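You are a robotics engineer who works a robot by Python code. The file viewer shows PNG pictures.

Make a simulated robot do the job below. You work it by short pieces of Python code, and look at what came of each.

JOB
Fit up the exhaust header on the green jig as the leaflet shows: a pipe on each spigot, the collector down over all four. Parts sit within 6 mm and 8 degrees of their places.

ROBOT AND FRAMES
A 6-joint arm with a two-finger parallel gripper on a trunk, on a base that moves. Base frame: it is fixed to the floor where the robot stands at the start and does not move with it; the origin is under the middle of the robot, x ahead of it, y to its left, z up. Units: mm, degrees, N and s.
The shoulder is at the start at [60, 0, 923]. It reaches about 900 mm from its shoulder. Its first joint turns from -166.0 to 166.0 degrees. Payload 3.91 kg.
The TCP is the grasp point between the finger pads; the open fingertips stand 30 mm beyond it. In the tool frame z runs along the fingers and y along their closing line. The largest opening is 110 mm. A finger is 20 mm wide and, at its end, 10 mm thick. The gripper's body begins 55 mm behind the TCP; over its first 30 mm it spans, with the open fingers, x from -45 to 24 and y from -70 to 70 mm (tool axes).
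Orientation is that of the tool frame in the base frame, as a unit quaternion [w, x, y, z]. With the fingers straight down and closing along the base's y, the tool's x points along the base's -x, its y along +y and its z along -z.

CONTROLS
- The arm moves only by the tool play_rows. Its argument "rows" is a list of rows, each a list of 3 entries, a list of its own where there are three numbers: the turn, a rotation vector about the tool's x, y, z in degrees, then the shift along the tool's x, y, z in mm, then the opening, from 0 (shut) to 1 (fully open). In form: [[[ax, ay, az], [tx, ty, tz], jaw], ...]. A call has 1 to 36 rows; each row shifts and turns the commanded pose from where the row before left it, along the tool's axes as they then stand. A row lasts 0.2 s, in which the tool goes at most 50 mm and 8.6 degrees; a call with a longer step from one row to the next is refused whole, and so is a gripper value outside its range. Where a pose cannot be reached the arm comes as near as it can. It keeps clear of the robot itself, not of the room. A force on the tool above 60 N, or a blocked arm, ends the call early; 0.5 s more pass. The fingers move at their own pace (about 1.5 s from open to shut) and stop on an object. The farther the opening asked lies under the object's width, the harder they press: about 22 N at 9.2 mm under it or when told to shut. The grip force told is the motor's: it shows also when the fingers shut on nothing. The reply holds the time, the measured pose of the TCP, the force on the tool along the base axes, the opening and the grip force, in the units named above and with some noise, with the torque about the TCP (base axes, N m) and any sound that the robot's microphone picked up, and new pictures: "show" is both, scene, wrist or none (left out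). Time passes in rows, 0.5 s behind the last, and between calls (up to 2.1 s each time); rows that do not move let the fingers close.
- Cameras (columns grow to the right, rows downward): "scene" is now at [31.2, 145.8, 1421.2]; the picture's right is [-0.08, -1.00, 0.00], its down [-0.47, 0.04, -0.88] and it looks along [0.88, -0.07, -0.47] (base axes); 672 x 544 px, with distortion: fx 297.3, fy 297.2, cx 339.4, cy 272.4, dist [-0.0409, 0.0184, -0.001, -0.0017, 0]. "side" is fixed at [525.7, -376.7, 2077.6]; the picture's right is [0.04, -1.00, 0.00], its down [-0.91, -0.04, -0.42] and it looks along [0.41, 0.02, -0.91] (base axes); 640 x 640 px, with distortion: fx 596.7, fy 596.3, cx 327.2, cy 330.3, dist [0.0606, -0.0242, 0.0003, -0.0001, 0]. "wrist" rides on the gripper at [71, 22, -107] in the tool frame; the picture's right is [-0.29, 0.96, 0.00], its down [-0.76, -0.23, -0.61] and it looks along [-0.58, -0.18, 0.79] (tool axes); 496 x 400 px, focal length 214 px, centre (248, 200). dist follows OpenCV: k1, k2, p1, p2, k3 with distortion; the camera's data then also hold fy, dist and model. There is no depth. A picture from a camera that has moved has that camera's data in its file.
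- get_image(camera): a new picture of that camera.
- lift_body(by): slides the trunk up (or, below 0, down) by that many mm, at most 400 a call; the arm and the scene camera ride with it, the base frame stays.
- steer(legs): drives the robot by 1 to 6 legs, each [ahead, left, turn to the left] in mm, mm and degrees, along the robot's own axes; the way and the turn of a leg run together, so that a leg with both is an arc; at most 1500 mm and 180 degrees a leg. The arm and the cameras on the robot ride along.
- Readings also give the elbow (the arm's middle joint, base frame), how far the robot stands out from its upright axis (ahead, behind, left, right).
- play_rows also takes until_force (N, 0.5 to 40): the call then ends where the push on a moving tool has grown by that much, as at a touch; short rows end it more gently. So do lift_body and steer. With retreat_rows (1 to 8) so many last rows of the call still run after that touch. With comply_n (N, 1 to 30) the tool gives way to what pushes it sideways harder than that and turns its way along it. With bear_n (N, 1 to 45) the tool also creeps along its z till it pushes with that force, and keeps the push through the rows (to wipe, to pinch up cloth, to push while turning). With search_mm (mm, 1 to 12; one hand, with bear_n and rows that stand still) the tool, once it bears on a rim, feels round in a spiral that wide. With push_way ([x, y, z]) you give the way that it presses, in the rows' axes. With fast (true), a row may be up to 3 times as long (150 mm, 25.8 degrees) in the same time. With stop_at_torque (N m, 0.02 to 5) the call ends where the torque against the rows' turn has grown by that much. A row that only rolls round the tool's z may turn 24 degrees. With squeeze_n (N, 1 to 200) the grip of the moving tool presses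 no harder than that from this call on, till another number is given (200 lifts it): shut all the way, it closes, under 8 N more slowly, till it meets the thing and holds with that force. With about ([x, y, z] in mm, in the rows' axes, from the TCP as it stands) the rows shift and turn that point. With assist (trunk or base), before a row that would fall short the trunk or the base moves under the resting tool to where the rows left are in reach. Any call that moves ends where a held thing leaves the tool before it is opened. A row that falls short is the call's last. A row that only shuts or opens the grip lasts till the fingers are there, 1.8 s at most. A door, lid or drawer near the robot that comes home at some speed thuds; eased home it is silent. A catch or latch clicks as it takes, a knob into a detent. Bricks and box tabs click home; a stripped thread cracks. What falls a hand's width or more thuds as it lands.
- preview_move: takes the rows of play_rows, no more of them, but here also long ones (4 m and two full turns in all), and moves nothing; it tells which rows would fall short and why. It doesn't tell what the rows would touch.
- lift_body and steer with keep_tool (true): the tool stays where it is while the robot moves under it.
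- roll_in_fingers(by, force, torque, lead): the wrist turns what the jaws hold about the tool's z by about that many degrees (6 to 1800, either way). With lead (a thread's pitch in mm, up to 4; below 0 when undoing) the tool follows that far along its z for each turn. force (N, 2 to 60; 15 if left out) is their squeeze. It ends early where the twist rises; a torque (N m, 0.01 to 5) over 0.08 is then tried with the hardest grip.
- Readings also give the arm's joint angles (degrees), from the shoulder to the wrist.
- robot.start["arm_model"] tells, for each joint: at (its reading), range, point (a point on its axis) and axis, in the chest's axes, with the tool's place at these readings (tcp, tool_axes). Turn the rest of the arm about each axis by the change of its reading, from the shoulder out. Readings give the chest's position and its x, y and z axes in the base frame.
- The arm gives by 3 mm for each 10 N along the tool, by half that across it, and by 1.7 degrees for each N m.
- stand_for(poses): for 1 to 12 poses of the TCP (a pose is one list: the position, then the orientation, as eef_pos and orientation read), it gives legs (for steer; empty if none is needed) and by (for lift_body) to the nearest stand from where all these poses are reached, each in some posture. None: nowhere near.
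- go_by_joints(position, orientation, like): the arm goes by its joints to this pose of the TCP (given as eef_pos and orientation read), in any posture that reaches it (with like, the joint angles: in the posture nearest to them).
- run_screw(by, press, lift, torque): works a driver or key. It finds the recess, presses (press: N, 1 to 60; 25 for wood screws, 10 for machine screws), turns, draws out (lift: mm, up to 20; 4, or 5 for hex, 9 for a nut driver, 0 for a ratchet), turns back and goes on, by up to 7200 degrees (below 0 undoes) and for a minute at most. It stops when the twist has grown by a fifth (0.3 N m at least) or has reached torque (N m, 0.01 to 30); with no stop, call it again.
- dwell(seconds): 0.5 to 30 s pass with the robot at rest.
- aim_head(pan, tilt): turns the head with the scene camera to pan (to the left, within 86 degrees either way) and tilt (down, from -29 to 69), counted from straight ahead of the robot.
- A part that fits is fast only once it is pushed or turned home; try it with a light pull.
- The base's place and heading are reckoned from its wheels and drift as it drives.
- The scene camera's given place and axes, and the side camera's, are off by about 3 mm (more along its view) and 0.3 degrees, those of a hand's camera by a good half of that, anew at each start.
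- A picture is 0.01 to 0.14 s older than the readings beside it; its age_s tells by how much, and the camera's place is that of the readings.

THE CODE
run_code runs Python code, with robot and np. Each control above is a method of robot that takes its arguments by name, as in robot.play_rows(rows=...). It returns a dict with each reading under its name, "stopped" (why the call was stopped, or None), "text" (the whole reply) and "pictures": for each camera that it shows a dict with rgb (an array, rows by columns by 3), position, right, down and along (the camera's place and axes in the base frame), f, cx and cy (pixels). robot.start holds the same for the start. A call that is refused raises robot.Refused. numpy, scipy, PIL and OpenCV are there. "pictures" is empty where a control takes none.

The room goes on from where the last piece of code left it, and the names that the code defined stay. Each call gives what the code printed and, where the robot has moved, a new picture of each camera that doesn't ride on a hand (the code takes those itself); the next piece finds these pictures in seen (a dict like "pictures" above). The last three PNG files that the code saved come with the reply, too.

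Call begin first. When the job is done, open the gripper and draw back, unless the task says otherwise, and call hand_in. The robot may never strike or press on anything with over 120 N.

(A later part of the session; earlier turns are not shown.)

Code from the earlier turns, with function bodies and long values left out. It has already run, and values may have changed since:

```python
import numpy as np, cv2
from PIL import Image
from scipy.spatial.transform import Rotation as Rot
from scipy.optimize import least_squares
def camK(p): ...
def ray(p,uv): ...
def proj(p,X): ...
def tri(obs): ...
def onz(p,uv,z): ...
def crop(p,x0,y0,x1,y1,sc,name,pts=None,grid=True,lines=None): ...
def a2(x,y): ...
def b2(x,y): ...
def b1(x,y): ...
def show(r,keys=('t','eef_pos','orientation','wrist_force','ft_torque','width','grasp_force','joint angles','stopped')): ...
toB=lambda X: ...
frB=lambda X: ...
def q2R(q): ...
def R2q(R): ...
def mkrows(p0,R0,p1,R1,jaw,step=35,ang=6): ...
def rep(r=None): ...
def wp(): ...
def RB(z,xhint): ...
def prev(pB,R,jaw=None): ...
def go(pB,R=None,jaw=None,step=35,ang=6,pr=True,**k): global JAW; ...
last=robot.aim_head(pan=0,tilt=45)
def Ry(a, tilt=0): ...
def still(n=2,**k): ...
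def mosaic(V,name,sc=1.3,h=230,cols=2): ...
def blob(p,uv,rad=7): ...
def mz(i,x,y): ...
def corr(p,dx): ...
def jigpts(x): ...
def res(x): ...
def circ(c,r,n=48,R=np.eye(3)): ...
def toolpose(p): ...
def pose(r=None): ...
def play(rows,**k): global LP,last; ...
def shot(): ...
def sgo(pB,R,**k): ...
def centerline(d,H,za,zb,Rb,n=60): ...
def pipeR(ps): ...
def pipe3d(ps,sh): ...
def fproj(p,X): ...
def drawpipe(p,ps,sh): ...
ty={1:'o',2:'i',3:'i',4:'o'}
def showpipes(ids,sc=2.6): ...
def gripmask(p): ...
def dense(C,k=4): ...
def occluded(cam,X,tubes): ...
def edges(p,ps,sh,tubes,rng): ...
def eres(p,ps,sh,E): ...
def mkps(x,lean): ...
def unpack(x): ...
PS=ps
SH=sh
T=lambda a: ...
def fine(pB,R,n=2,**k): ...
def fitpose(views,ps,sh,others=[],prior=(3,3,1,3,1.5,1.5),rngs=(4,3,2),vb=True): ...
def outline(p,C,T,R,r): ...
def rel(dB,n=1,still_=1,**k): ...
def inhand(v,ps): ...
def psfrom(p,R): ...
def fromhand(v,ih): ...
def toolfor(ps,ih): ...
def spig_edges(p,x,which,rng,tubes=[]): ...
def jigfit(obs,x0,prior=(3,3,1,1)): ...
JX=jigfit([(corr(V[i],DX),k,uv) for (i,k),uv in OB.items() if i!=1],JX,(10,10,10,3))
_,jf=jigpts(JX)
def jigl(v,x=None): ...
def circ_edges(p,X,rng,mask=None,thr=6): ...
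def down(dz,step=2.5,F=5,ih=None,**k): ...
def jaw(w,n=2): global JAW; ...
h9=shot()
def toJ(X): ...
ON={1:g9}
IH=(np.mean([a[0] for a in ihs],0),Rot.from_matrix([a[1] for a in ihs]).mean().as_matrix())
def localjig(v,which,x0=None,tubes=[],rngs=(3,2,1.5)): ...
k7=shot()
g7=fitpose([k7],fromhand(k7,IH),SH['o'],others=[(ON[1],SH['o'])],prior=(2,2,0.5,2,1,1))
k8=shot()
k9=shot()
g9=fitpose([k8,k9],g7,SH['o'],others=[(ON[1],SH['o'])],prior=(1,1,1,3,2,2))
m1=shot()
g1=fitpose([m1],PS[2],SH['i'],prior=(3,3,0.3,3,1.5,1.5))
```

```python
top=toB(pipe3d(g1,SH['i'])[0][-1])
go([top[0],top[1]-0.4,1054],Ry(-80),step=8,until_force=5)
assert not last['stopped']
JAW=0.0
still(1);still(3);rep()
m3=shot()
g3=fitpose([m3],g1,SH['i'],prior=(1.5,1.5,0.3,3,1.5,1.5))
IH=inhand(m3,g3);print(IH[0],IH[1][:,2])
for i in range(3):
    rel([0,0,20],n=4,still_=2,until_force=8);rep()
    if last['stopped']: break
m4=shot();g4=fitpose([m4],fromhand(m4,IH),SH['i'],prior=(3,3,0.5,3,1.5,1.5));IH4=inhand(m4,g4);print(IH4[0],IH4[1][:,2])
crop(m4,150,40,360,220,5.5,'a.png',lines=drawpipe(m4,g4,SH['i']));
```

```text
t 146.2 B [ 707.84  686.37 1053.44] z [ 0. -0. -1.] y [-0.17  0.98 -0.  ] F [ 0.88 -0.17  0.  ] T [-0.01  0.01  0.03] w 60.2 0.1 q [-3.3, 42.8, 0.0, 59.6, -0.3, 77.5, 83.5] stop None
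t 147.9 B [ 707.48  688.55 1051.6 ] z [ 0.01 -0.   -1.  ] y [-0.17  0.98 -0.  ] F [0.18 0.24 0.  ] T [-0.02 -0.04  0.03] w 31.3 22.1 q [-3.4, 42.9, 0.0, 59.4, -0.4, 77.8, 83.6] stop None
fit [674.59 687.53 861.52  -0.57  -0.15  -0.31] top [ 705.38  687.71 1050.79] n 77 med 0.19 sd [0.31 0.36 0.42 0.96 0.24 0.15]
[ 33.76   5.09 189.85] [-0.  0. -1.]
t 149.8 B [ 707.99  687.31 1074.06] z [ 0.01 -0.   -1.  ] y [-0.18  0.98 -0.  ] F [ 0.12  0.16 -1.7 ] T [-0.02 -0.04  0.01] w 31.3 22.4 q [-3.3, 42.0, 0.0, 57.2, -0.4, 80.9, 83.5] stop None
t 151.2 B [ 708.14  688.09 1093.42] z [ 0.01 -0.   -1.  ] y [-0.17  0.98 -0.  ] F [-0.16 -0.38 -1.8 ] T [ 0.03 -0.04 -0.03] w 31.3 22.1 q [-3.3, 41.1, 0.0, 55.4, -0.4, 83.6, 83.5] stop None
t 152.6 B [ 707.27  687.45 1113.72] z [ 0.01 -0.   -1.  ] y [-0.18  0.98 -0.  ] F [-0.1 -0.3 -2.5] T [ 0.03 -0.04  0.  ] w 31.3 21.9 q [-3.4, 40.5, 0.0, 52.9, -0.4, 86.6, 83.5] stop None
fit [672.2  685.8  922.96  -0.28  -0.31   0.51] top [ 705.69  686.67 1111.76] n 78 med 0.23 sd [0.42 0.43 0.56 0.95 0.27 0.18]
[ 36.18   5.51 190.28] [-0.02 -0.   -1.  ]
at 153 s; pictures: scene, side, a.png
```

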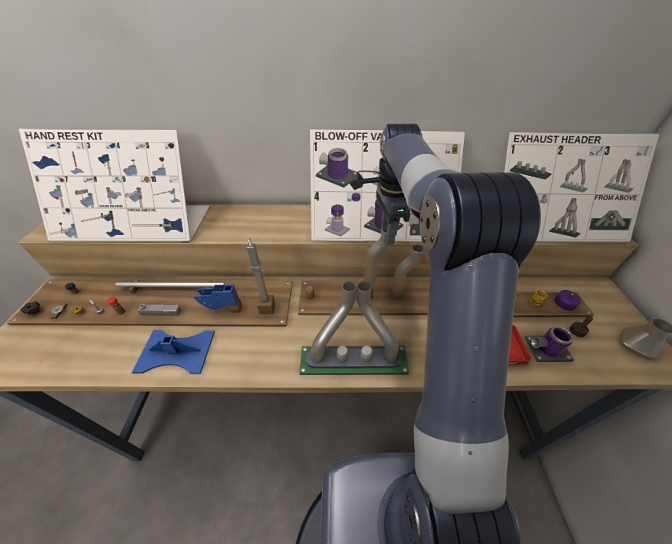

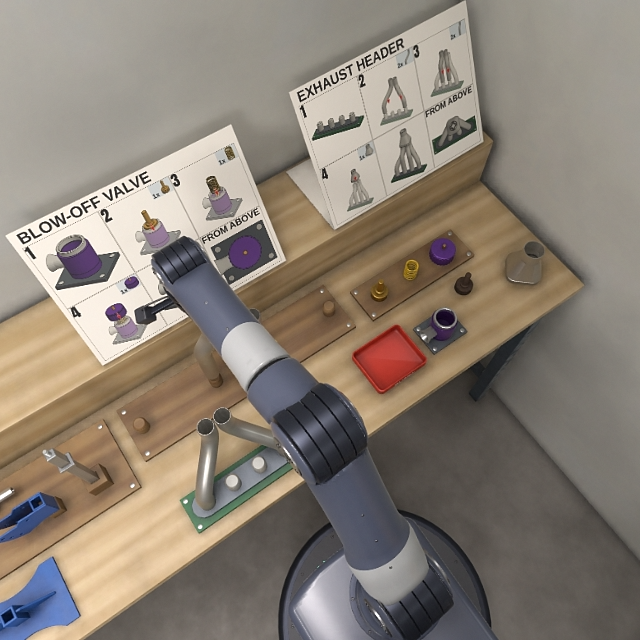

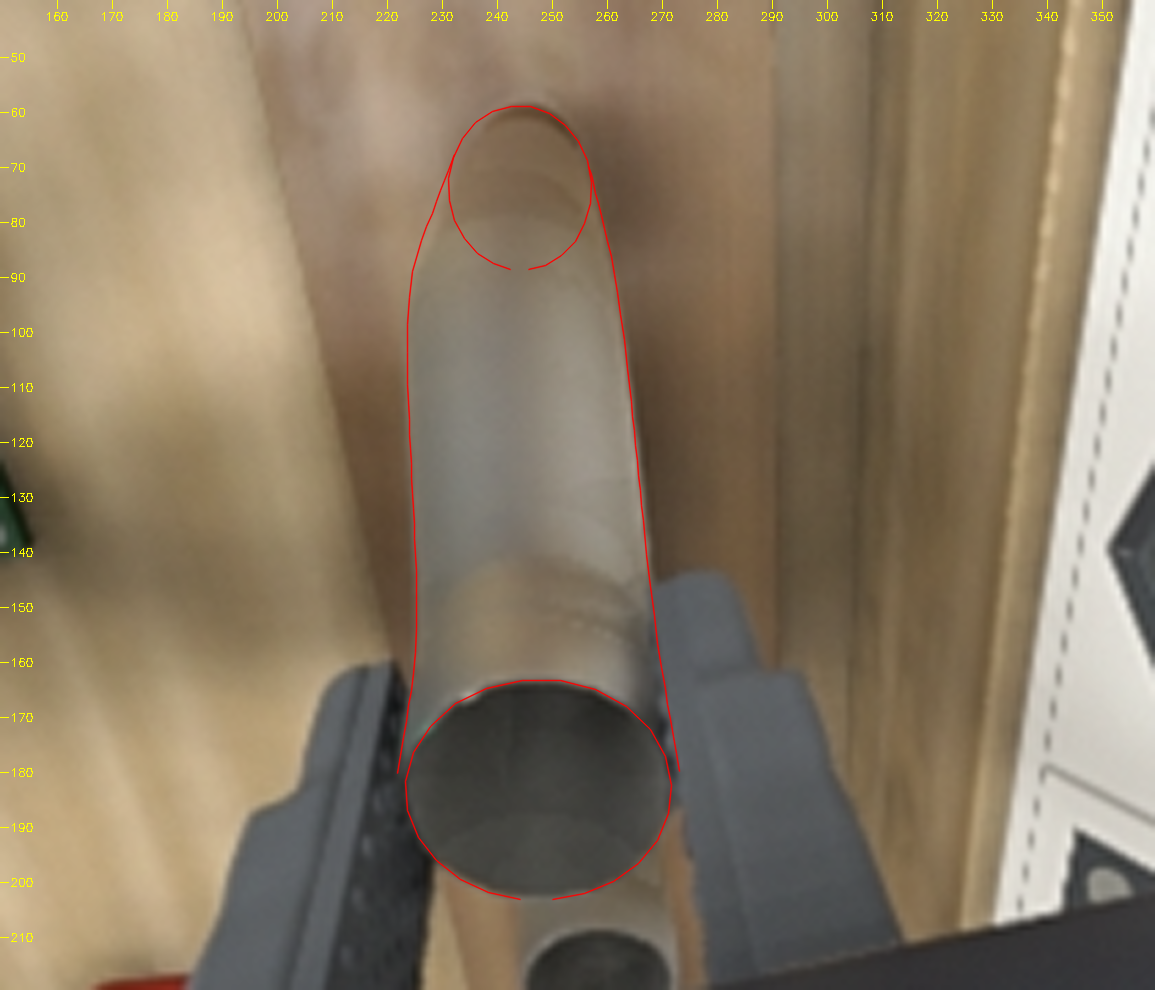

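```python
IH=inhand(m3,g3)
rel([0,0,25],n=2)
sgo([700,630,1150],None if False else pose()[1],step=25)
sgo([690,620,1290],pose()[1],step=30)
m5a=shot()
S2=toB(jf(-30,0,44));print(S2)
pB,R=toolfor(np.r_[S2[0],S2[1]-20,1100,68.1,0,0],IH);sgo(pB,R,step=25,ang=4)
m5b=shot()
pB,R=toolfor(np.r_[S2[0],S2[1]-25,935,68.1,0,0],IH);sgo(pB,R,step=25,ang=4)
m5c=shot()
oth=[(ON[k],SH[ty[k]]) for k in ON]
ihs=[]
for v in (m5a,m5b,m5c):
    g5=fitpose([v],fromhand(v,IH),SH['i'],others=oth,prior=(3,3,0.3,2,1.5,1.5));ih=inhand(v,g5);print(ih[0],ih[1][:,2]);ihs.append(ih)
crop(m5c,130,0,400,210,4.6,'a.png',lines=drawpipe(m5c,g5,SH['i'])+jigl(m5c));
Image.fromarray(np.hstack([crop(v,210,40,280,120,6,None) for v in (m5a,m5b,m5c)])).save('b.png')
```

```text
t 155.0 B [ 700.09  630.67 1150.58] z [ 0. -0. -1.] y [-0.18  0.98 -0.  ] F [ 0.19 -0.9  -1.9 ] T [-0.01 -0.06  0.  ] w 31.3 22.3 q [-4.4, 29.9, 0.0, 63.1, -0.1, 86.9, 84.5] stop None
t 156.4 B [ 686.88  619.   1289.47] z [ 0. -0. -1.] y [-0.17  0.98 -0.  ] F [ 0.38  0.34 -2.1 ] T [-0.01 -0.03  0.04] w 31.3 21.7 q [-6.0, 29.9, 0.0, 39.2, -0.1, 110.9, 86.1] stop None
[599.41 475.39 902.48]
t 160.9 B [ 614.45  486.19 1289.15] z [ 0.    0.01 -1.  ] y [-0.98  0.19  0.  ] F [ 0.09  0.94 -2.2 ] T [-0.01 -0.02 -0.02] w 31.3 22.0 q [-19.9, 10.2, 0.0, 64.8, -0.2, 104.6, 31.1] stop None
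t 163.8 B [ 609.53  482.03 1125.33] z [ 0.  0. -1.] y [-0.98  0.19 -0.  ] F [ 0.26  0.68 -3.6 ] T [ 0.06 -0.03  0.03] w 31.3 22.1 q [-20.6, 11.7, 0.0, 91.4, -0.1, 76.9, 32.0] stop None
fit [ 653.02  618.17 1099.22   -0.07   -0.02    0.03] top [ 684.92  618.17 1288.3 ] n 78 med 0.11 sd [0.38 0.44 0.37 0.88 0.26 0.16]
[ 33.68   5.36 190.03] [-0. -0. -1.]
fit [ 603.51  456.42 1098.32   68.52    0.35    0.05] top [ 615.33  484.84 1287.59] n 76 med 0.13 sd [0.31 0.26 0.52 0.9  0.15 0.2 ]
[ 33.61   5.49 190.15] [-0. -0. -1.]
fit [600.49 449.71 935.86  67.11  -0.5   -0.4 ] top [ 611.55  480.66 1124.78] n 76 med 0.23 sd [0.32 0.38 0.31 0.98 0.17 0.2 ]
[ 34.66   5.02 189.94] [-0.01  0.   -1.  ]
at 164 s; pictures: scene, side, a.png, b.png
```

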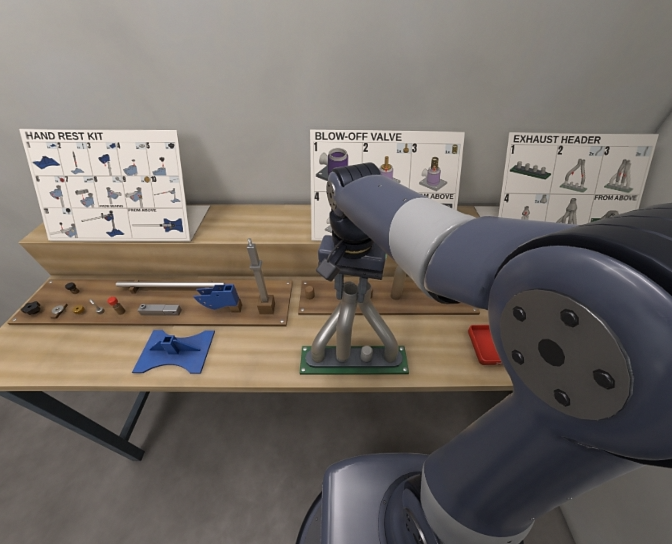

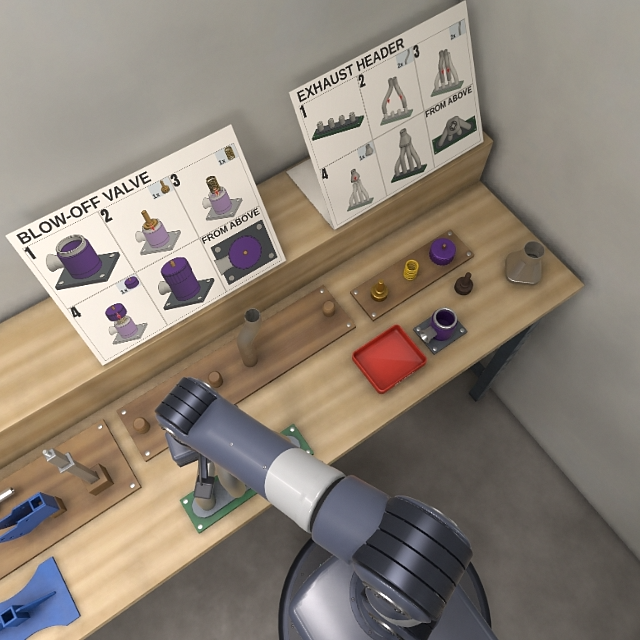

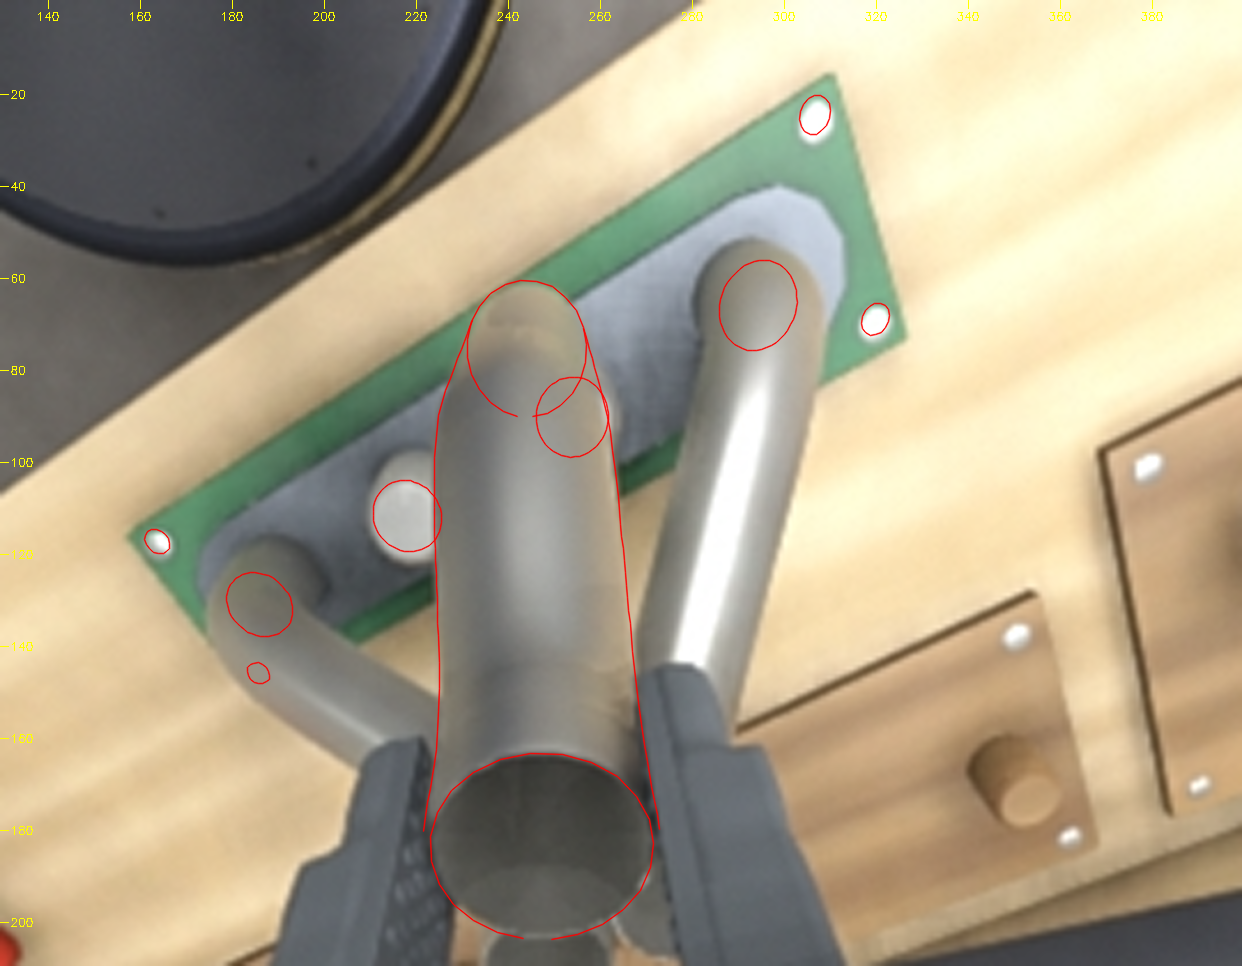

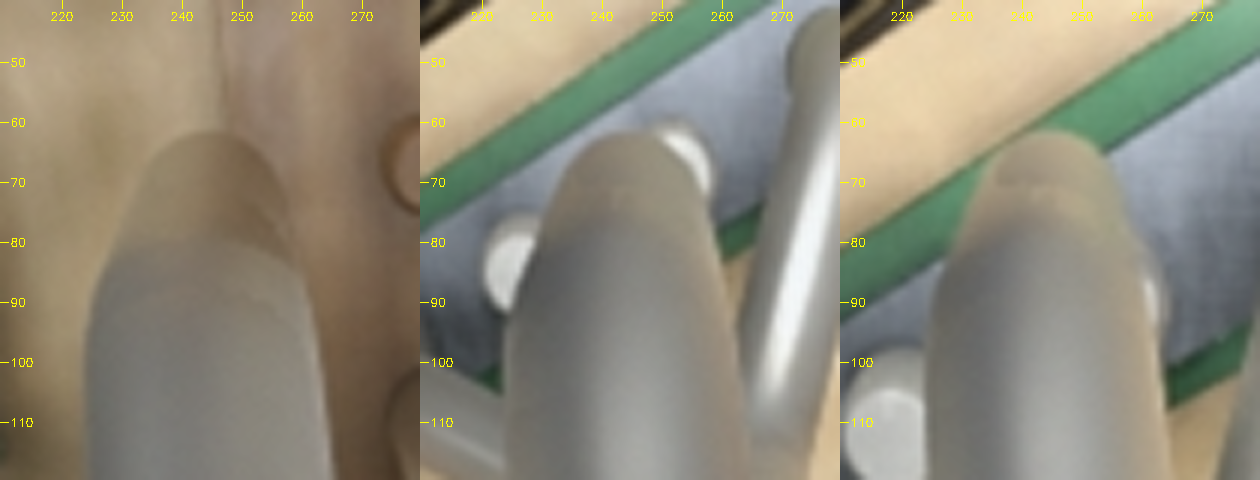

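```python
IH=(np.mean([a[0] for a in ihs],0),Rot.from_matrix([a[1] for a in ihs]).mean().as_matrix())
def screwjig(v,keys):
    J,_=jigpts(JX);obs=[]
    for k in keys:
        uv=fproj(v,J[k][None])[0]
        if not(5<uv[0]<490 and 5<uv[1]<395): continue
        c,a=blob(v,uv,6)
        if np.linalg.norm(c-uv)<3.5: obs.append((v,k,c))
    return jigfit(obs,JX,(5,5,0.3,0.2))
pB,R=toolfor(np.r_[S2[:2],922,68.1,0,0],IH);sgo(pB,R,step=10)
def align(a,keys,dz):
    v=shot();g=fromhand(v,IH);xj=screwjig(v,keys);S=toB(jigpts(xj)[1](a,0,44));print('spigot',S,'foot',g)
    d=S-g[:3];d[2]=dz
    return v,g,xj,d
v,g,xj,d=align(-30,['FL','BL','FR'],-6);rel(d,n=2)
v,g,xj,d=align(-30,['FL','BL','FR'],-6);rel(d*[0.7,0.7,1],n=2)
v,g,xj,d=align(-30,['FL','BL','FR'],0)
crop(v,130,0,400,210,4.6,'a.png',lines=drawpipe(v,g,SH['i'])+jigl(v,xj));
if np.linalg.norm(d)<1.5:
    down(15,ih=IH,F=4)
    if not last['stopped']: down(15,ih=IH,F=4)
    if not last['stopped']: down(14,step=2,ih=IH,F=4)
```

```text
t 165.3 B [ 611.86  505.47 1111.49] z [-0. -0. -1.] y [-0.98  0.19  0.  ] F [ 0.1 -0.2 -2.2] T [ 0.01  0.   -0.02] w 31.3 21.7 q [-19.1, 15.8, 0.0, 89.0, 0.3, 75.1, 30.4] stop None
jig [630.41 475.72 858.46   0.75] [ 0.1 -0.  -0.1  0.1]
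spigot [600.41 475.33 902.46] foot [599.97 472.78 921.32  68.17  -0.2    0.13]
jig [628.08 473.94 858.4    0.72] [ 0.3 -0.1 -0.4  0.2]
spigot [598.09 473.56 902.4 ] foot [598.3  473.63 913.37  68.14  -0.34   0.3 ]
jig [627.96 474.9  858.47   0.73] [ 0.  -0.  -0.   0.1]
spigot [597.97 474.52 902.47] foot [598.2  475.73 909.87  68.12  -0.35   0.28]
t 170.1 B [ 611.74  507.11 1082.87] z [-0.01 -0.   -1.  ] y [-0.98  0.19  0.01] F [-0.23 -0.96 -1.8 ] T [-0.02  0.06  0.02] w 31.3 21.7 q [-18.8, 17.8, 0.0, 91.6, 0.5, 70.5, 30.0] stop None
   foot [598.58 473.98 893.06  68.15  -0.45   0.43]
t 171.9 B [ 610.61  507.65 1068.37] z [-0.   -0.01 -1.  ] y [-0.98  0.19  0.  ] F [-0.08  0.56 -2.2 ] T [ 0.   -0.08  0.02] w 31.3 21.8 q [-19.0, 19.0, 0.0, 92.9, 0.3, 68.2, 30.3] stop None
   foot [598.36 474.34 878.54  68.08  -0.51   0.14]
t 173.4 B [ 612.14  507.74 1062.39] z [-0. -0. -1.] y [-0.98  0.19  0.  ] F [ 0.43  1.56 -2.3 ] T [0.03 0.   0.  ] w 31.3 22.3 q [-18.9, 19.2, 0.0, 93.6, 0.4, 67.1, 30.1] stop stopped in row 5: the force on the tool changed by as much as was asked; the commanded pose now lies on the row's line, as far along as the tool got
   foot [599.53 474.96 872.48  68.14  -0.35   0.26]
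at 173 s; pictures: scene, side, a.png
```

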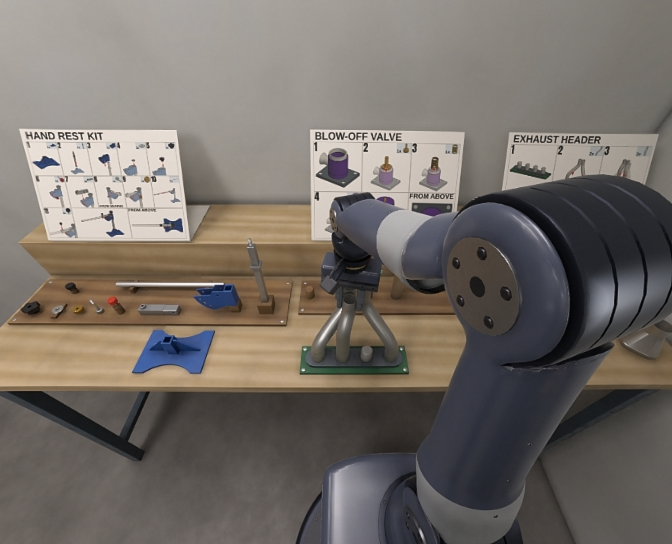

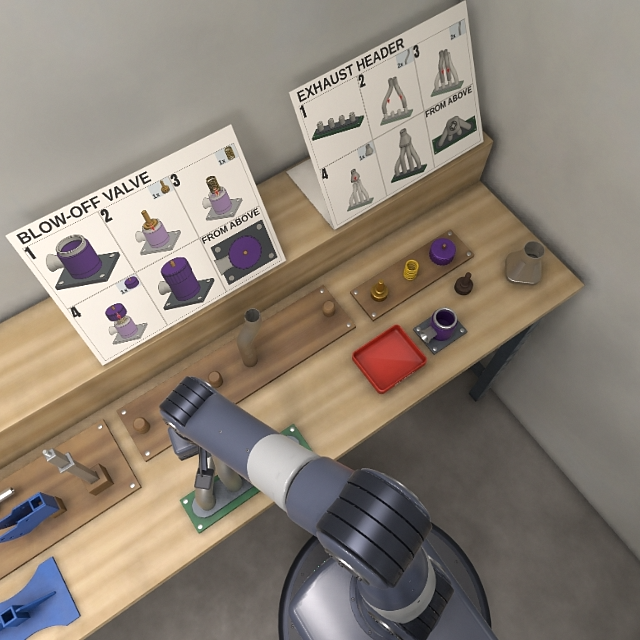

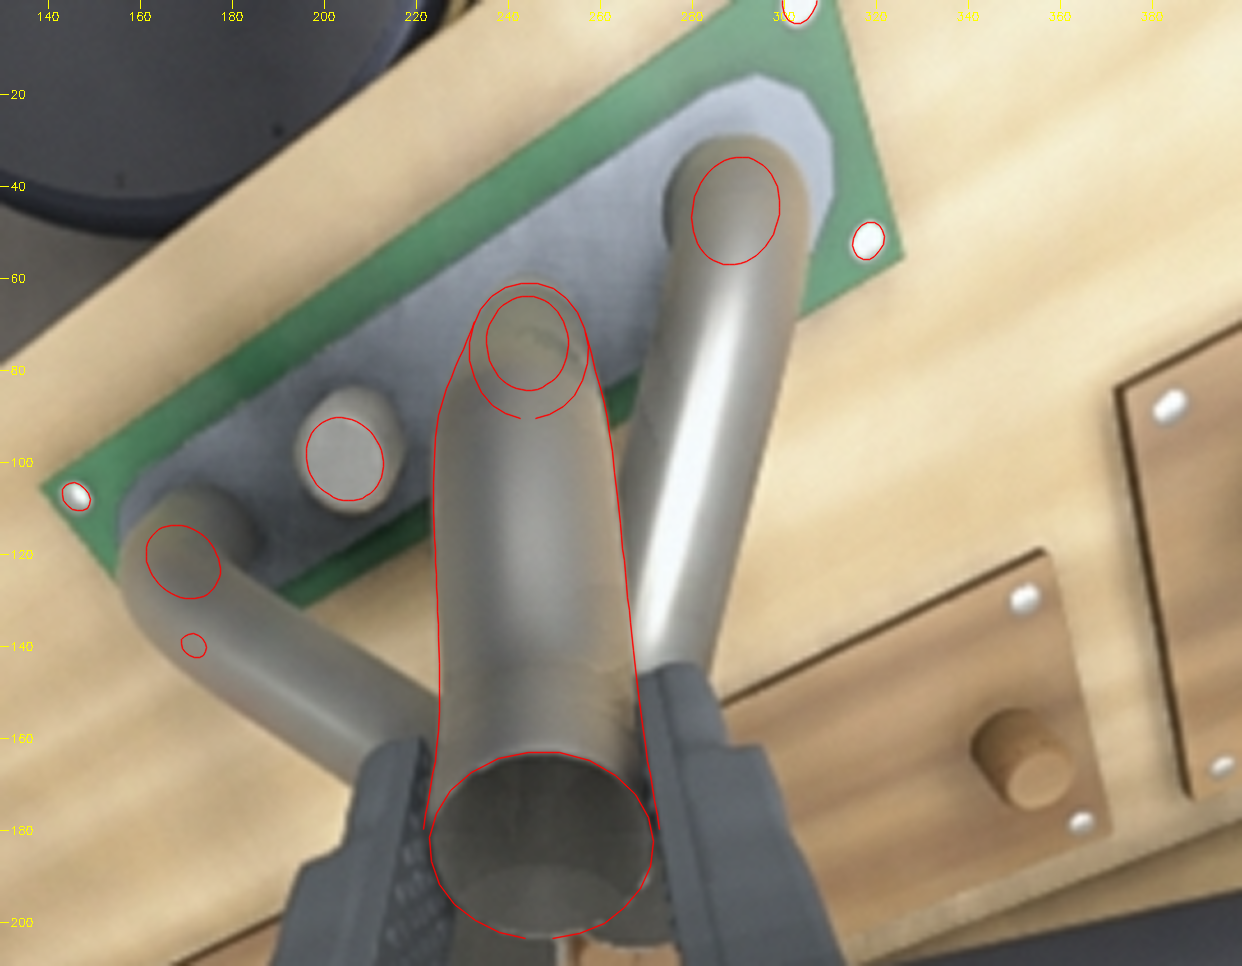

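```python
g7=fromhand(dict(zip(('tcp','R'),pose())),IH)
jaw(38);jaw(46)
m8=shot()
rel([0,0,45],n=5);jaw(70)
m9=shot()
ON[2]=fitpose([m8,m9],g7,SH['i'],others=[(ON[k],SH['o']) for k in (1,4)],prior=(1,1,1,3,2,2))
def mouths(v,guess,z=1061.0,r_=14.6):
    # centres of the mouths at a given height, in the jig frame located in the same view
    out={}
    for k,X in guess.items():
        c=np.array([X[0],X[1],z])
        for rng in (4,2.5,1.5):
            E=circ_edges(v,circ(c,r_,32)[:-1],rng,thr=8)
            if len(E)<10: break
            f=lambda d:[(fproj(v,circ(c+[d[0],d[1],0],r_,32)[:-1])[i]-q)@n for i,q,n in E]
            so=least_squares(f,[0,0],loss='soft_l1',f_scale=0.5);c=c+[so.x[0],so.x[1],0]
        out[k]=c;print(k,toJ(c),len(E))
    return out
tp=lambda k: pipe3d(ON[k],SH[ty[k]])[0][-1]
screwjig(m9,['FL','BL','FR'])
M=mouths(m9,{k:tp(k) for k in ON})
crop(m9,130,20,400,230,4.6,'a.png',lines=[fproj(m9,circ(c,14.6)) for c in M.values()]);
```

```text
t 174.8 B [ 611.71  507.69 1062.47] z [-0. -0. -1.] y [-0.98  0.19  0.  ] F [ 0.07  1.08 -0.4 ] T [-0.01  0.01  0.  ] w 38.3 0.1 q [-19.0, 19.2, 0.0, 93.5, 0.4, 67.2, 30.2] stop None
t 175.9 B [ 610.03  508.07 1062.88] z [-0.01 -0.   -1.  ] y [-0.98  0.19  0.  ] F [-0.26 -0.68 -0.6 ] T [-0.02 -0.01  0.02] w 46.0 0.0 q [-18.9, 19.3, 0.0, 93.5, 0.3, 67.2, 30.1] stop None
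t 179.0 B [ 611.73  508.66 1107.61] z [-0. -0. -1.] y [-0.98  0.19  0.  ] F [-0.26  0.32  0.5 ] T [ 0.03 -0.03 -0.02] w 70.2 0.0 q [-18.9, 16.4, 0.0, 88.9, 0.3, 74.7, 30.1] stop None
fit [597.97 474.4  872.61  68.14   0.08  -0.24] top [ 609.01  503.66 1061.8 ] n 202 med 0.4 sd [0.27 0.23 0.47 0.66 0.12 0.17]
jig [629.1  475.39 858.44   0.75] [ 0.2 -0.  -0.2  0.1]
1 [ -16.62   68.57 1061.  ] 29
4 [  16.29   69.11 1061.  ] 25
2 [ -18.59   29.18 1061.  ] 32
at 180 s; pictures: scene, side, a.png
```

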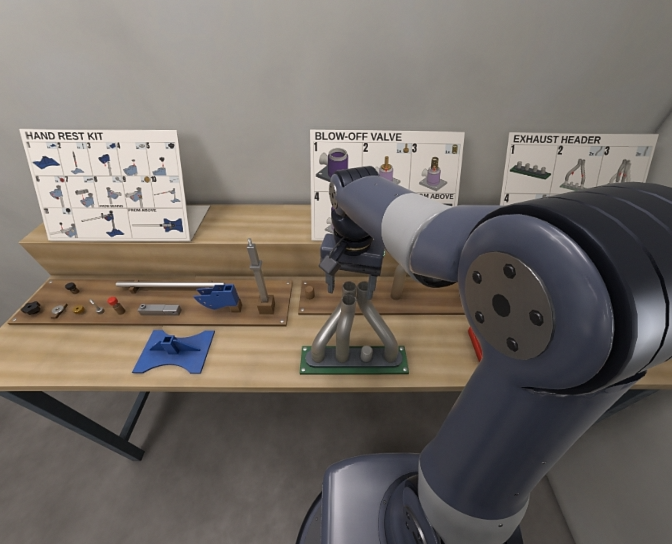

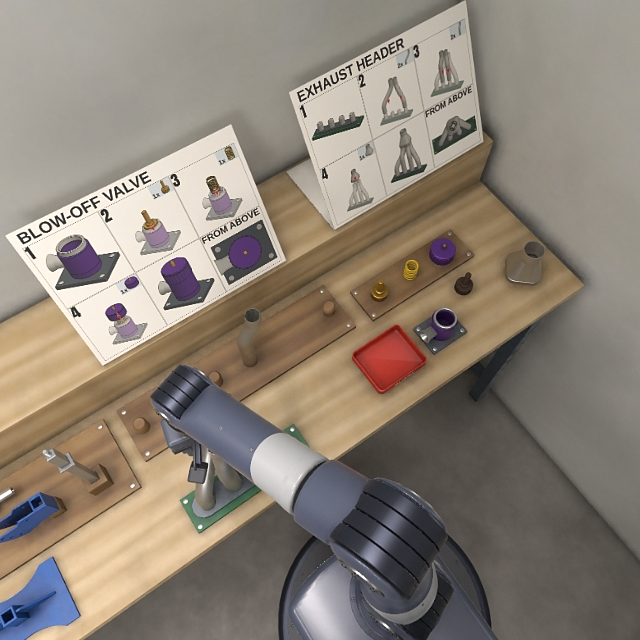

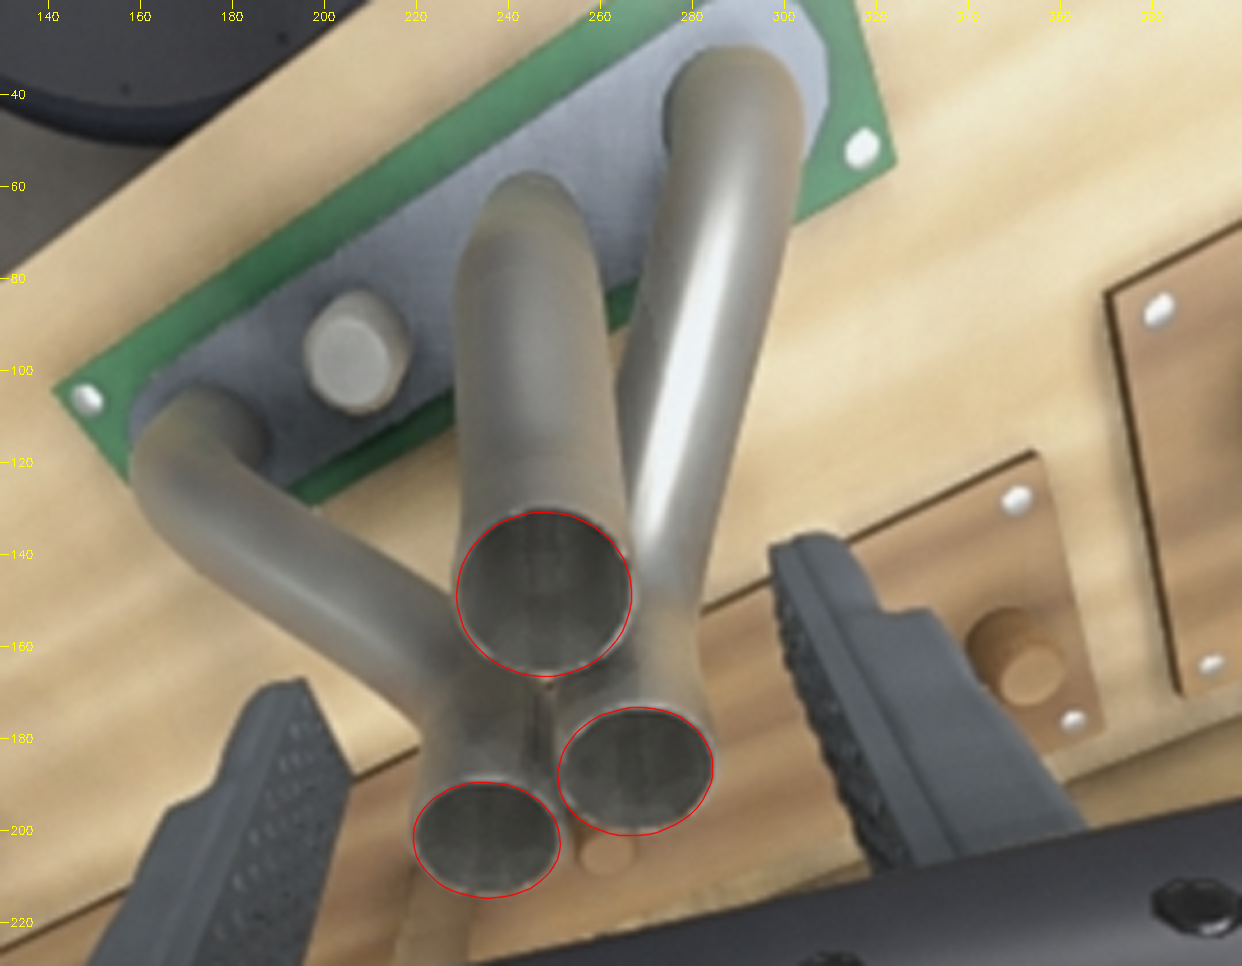

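```python
rel([0,0,25],n=2)
sgo([790,686,1130],Ry(-62.7),jaw=0.55)
sgo([790,686,1100],Ry(-62.7),step=15)
m1=shot()
g1=fitpose([m1],PS[3],SH['i'],prior=(3,3,0.3,3,1.5,1.5))
crop(m1,120,20,390,210,4.5,'a.png',lines=drawpipe(m1,g1,SH['i']));
```

```text
t 183.2 B [ 788.95  685.28 1131.48] z [-0.  0. -1.] y [-0.46  0.89  0.  ] F [ 0.2 -0.4  0. ] T [ 0.02  0.01 -0.02] w 60.0 0.1 q [5.3, 39.9, 0.0, 50.9, 0.1, 89.1, 57.7] stop None
t 184.2 B [ 791.95  686.66 1098.2 ] z [-0.  0. -1.] y [-0.46  0.89  0.  ] F [-0.46 -0.28  0.2 ] T [-0.03 -0.   -0.03] w 60.0 0.0 q [5.6, 41.0, 0.0, 54.7, 0.1, 84.2, 57.5] stop None
fit [760.14 687.32 861.67   1.3    0.05   0.12] top [ 792.32  687.86 1050.71] n 107 med 0.21 sd [0.37 0.47 0.3  1.11 0.31 0.14]
at 185 s; pictures: scene, side, a.png
```

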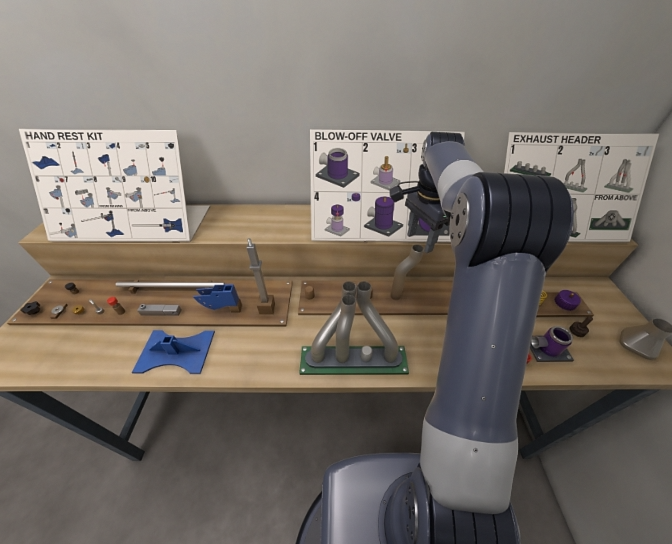

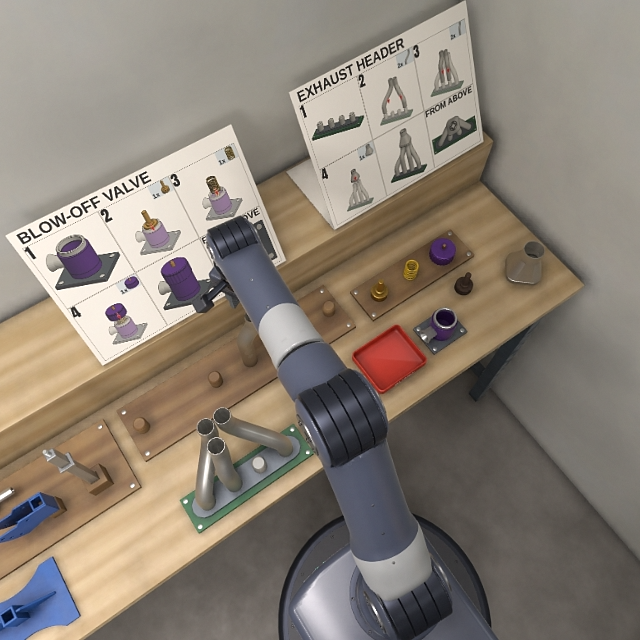

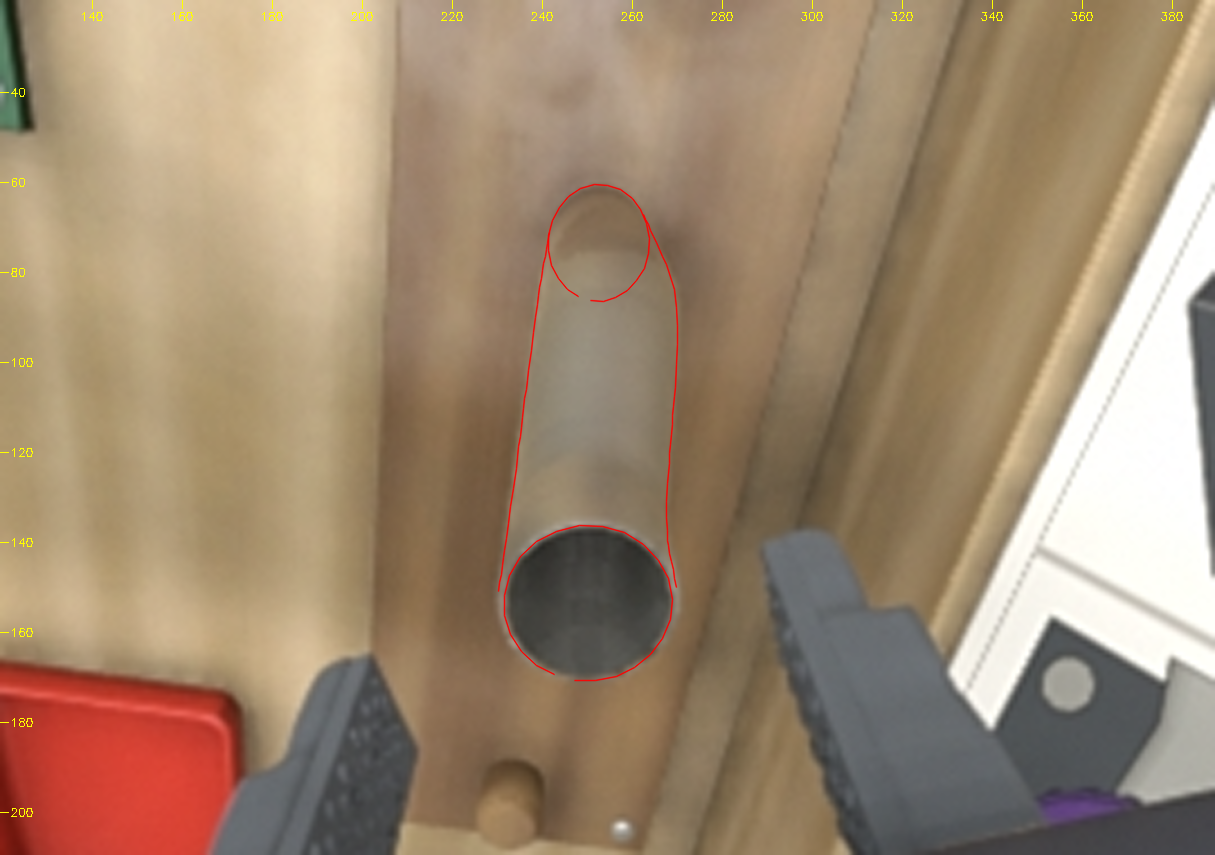

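```python
top=toB(pipe3d(g1,SH['i'])[0][-1]);xh=toB(Ry(-62.7)[:,0])
go(np.r_[top[:2]+3.5*xh[:2],1057.5],Ry(-62.7),step=8,until_force=5)
assert not last['stopped']
m2=shot();g2=fitpose([m2],g1,SH['i'],prior=(2,2,0.3,3,1.5,1.5))
tt=m2['R'].T@(pipe3d(g2,SH['i'])[0][-1]-m2['tcp']);print('top in tool',tt)
d=np.array([tt[0]+3.5,tt[1],0])
if np.linalg.norm(d)>0.8: play([[[0,0,0],d.tolist(),JAW],[[0,0,0],[0,0,0],JAW]])
JAW=0.0
still(1);still(3);rep()
m3=shot()
g3=fitpose([m3],g2,SH['i'],prior=(1.5,1.5,0.3,3,1.5,1.5))
IH=inhand(m3,g3);print(IH[0],IH[1][:,2],'top in tool',m3['R'].T@(pipe3d(g3,SH['i'])[0][-1]-m3['tcp']))
for i in range(3):
    rel([0,0,20],n=4,still_=2,until_force=8);rep()
    if last['stopped']: break
m4=shot();g4=fitpose([m4],fromhand(m4,IH),SH['i'],prior=(3,3,0.5,3,1.5,1.5));IH4=inhand(m4,g4);print(IH4[0],IH4[1][:,2])
crop(m4,150,40,360,220,5.5,'a.png',lines=drawpipe(m4,g4,SH['i']));
```

```text
t 186.8 B [ 788.85  684.84 1057.37] z [-0. -0. -1.] y [-0.46  0.89 -0.  ] F [-0.06  0.42 -0.3 ] T [ 0.02 -0.    0.01] w 60.0 0.2 q [5.3, 42.5, 0.0, 59.4, 0.1, 78.2, 57.3] stop None
fit [760.   686.59 861.66   1.38   0.03  -0.04] top [ 791.66  687.25 1050.78] n 107 med 0.18 sd [0.34 0.39 0.27 0.89 0.25 0.13]
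top in tool [-3.72  0.76  6.69]
t 188.9 B [ 789.74  685.26 1057.86] z [ 0.01 -0.   -1.  ] y [-0.46  0.89 -0.01] F [-0.04  0.28  0.1 ] T [-0.04 -0.02  0.05] w 31.5 21.4 q [5.1, 42.5, 0.0, 59.3, -0.4, 78.3, 57.6] stop None
fit [761.09 686.75 861.87   0.58   0.29   0.31] top [ 793.92  686.12 1050.79] n 75 med 0.19 sd [0.34 0.45 0.42 1.04 0.29 0.15]
[ 25.64  15.61 195.79] [-0.01 -0.01 -1.  ] top in tool [-4.08 -1.14  7.09]
t 190.8 B [ 788.25  685.69 1078.96] z [ 0.01 -0.   -1.  ] y [-0.46  0.89 -0.01] F [-0.14 -0.52 -2.3 ] T [-0.    0.03  0.02] w 31.5 22.1 q [5.1, 41.7, 0.0, 57.0, -0.4, 81.4, 57.5] stop None
t 192.3 B [ 787.74  686.89 1098.41] z [ 0.01 -0.   -1.  ] y [-0.46  0.89 -0.01] F [ 0.42 -0.44 -2.2 ] T [-0.   -0.07 -0.01] w 31.5 21.2 q [5.1, 40.9, 0.0, 54.8, -0.4, 84.4, 57.5] stop None
t 193.7 B [ 788.68  686.8  1117.97] z [ 0.01 -0.   -1.  ] y [-0.46  0.89 -0.  ] F [ 0.08 -0.06 -2.4 ] T [0.   0.   0.05] w 31.5 22.4 q [5.1, 40.5, 0.0, 52.1, -0.4, 87.5, 57.5] stop None
fit [757.48 687.6  922.17   0.09  -0.1    1.09] top [ 792.87  687.97 1110.63] n 78 med 0.24 sd [0.49 0.51 0.55 1.01 0.32 0.21]
[ 28.56  16.   195.34] [-0.02 -0.01 -1.  ]
at 194 s; pictures: scene, side, a.png
```

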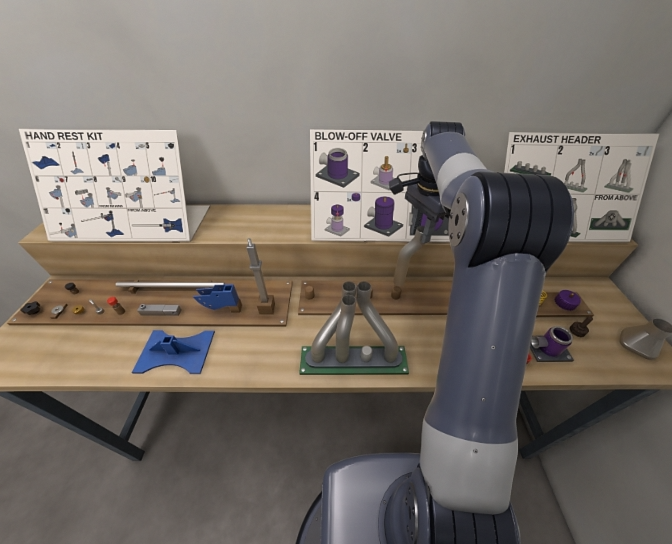

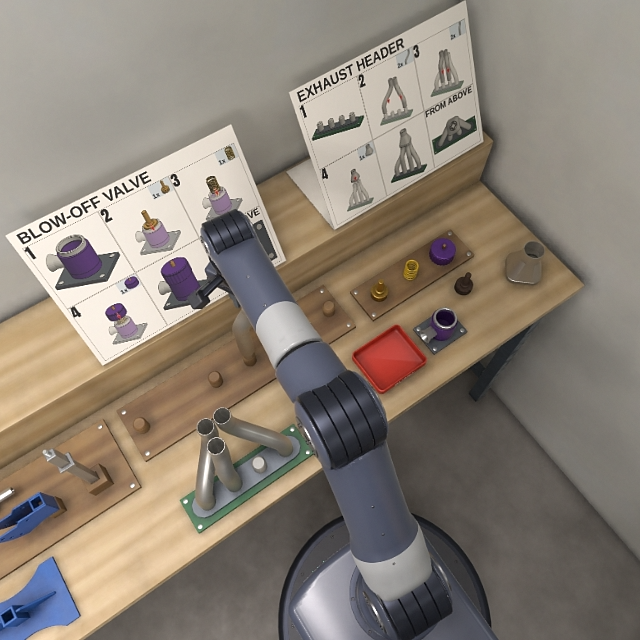

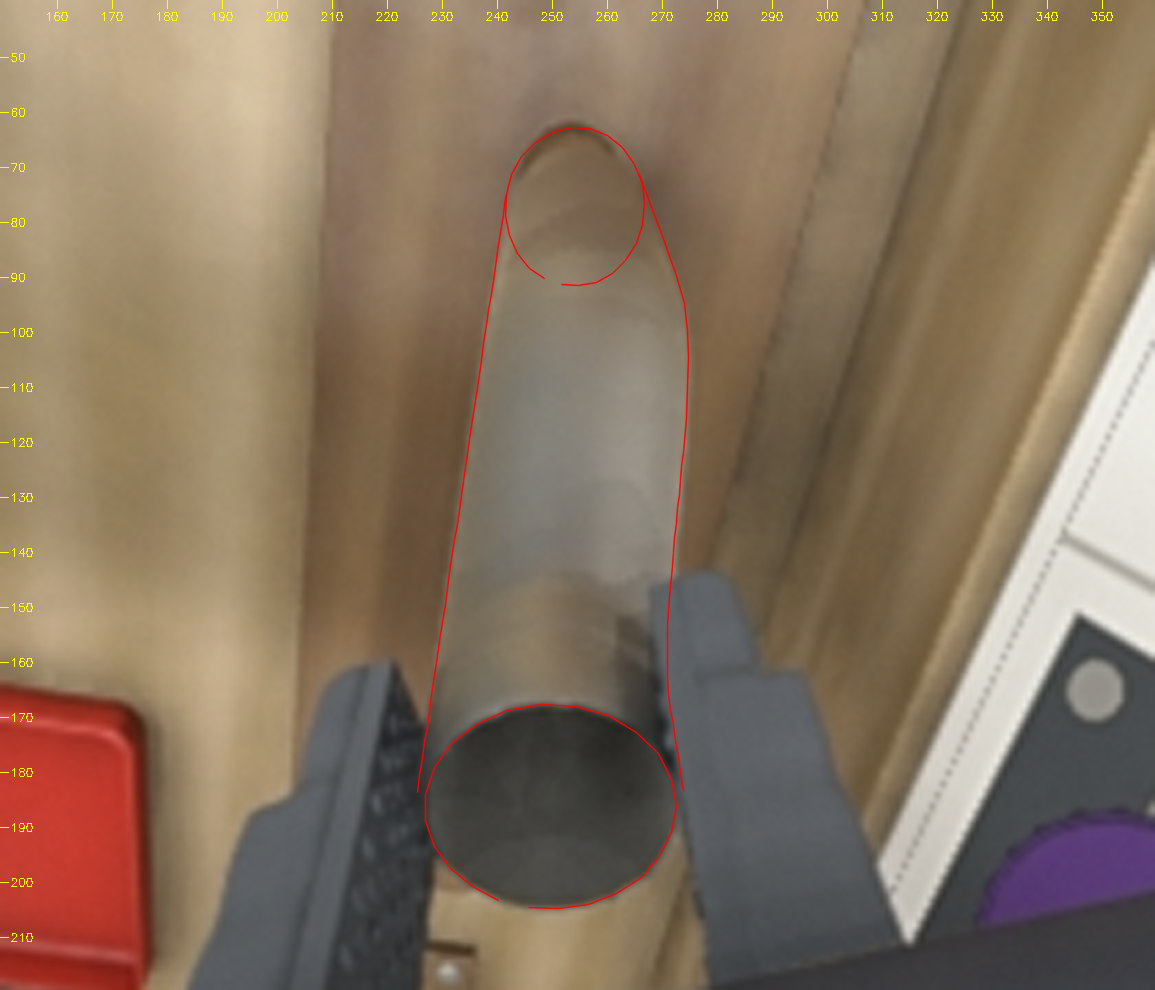

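```python
IH=inhand(m3,g3)
rel([0,0,25],n=2)
sgo([785,620,1160],pose()[1],step=25)
sgo([770,600,1290],pose()[1],step=30)
m5a=shot()
S3=toB(jf(30,0,44));print(S3)
pB,R=toolfor(np.r_[S3[0]+12,S3[1]-20,1095,113.5,0,0],IH);sgo(pB,R,step=25,ang=5)
m5b=shot()
pB,R=toolfor(np.r_[S3[0]+10,S3[1]-22,935,113.5,0,0],IH);sgo(pB,R,step=25,ang=4)
m5c=shot()
oth=[(ON[k],SH[ty[k]]) for k in ON]
ihs=[]
for v in (m5a,m5b,m5c):
    g5=fitpose([v],fromhand(v,IH),SH['i'],others=oth,prior=(3,3,0.3,2,1.5,1.5));ih=inhand(v,g5);print(ih[0],ih[1][:,2]);ihs.append(ih)
crop(m5c,130,0,400,230,4.6,'a.png',lines=drawpipe(m5c,g5,SH['i'])+jigl(m5c));
```

```text
t 196.2 B [ 785.38  620.68 1157.85] z [ 0.01 -0.   -1.  ] y [-0.46  0.89 -0.01] F [ 0.3  0.4 -1.1] T [ 0.01 -0.01  0.  ] w 31.5 22.5 q [5.4, 28.5, 0.0, 63.8, -0.4, 87.7, 57.2] stop None
t 197.8 B [ 771.06  600.61 1291.1 ] z [ 0.01 -0.   -1.  ] y [-0.47  0.89 -0.01] F [ 0.24  0.82 -1.7 ] T [ 0.   -0.03 -0.05] w 31.5 22.0 q [3.8, 26.2, 0.0, 44.3, -0.5, 109.6, 58.6] stop None
[659.41 476.19 902.48]
t 204.0 B [ 663.29  481.42 1291.63] z [-0.    0.02 -1.  ] y [-0.64 -0.77 -0.01] F [ 0.67  0.88 -1.7 ] T [0.02 0.03 0.01] w 31.5 21.9 q [-12.6, 6.7, 0.0, 68.2, 0.0, 103.8, -37.7] stop None
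t 206.3 B [ 658.19  476.32 1129.5 ] z [-0.    0.01 -1.  ] y [-0.64 -0.77 -0.01] F [-0.18 -0.24 -1.9 ] T [ 0.05 -0.02 -0.02] w 31.5 21.9 q [-13.5, 8.3, 0.0, 94.1, 0.0, 76.7, -36.8] stop None
fit [ 743.39  601.72 1095.      0.54    0.05   -0.01] top [ 775.16  601.87 1284.1 ] n 75 med 0.12 sd [0.39 0.31 0.28 0.85 0.21 0.16]
[ 25.26  15.35 195.74] [-0.01 -0.01 -1.  ]
fit [ 672.88  457.7  1095.32  113.04    0.82    0.01] top [ 660.46  484.27 1284.81] n 76 med 0.22 sd [0.31 0.29 0.29 0.85 0.15 0.2 ]
[ 25.59  14.94 195.74] [-0.01 -0.   -1.  ]
fit [667.93 450.72 933.52 113.99   0.2    0.39] top [ 656.3  479.1 1122.8] n 76 med 0.22 sd [0.29 0.29 0.3  0.84 0.16 0.19]
[ 25.39  15.29 195.72] [-0.   -0.01 -1.  ]
at 207 s; pictures: scene, side, a.png
```

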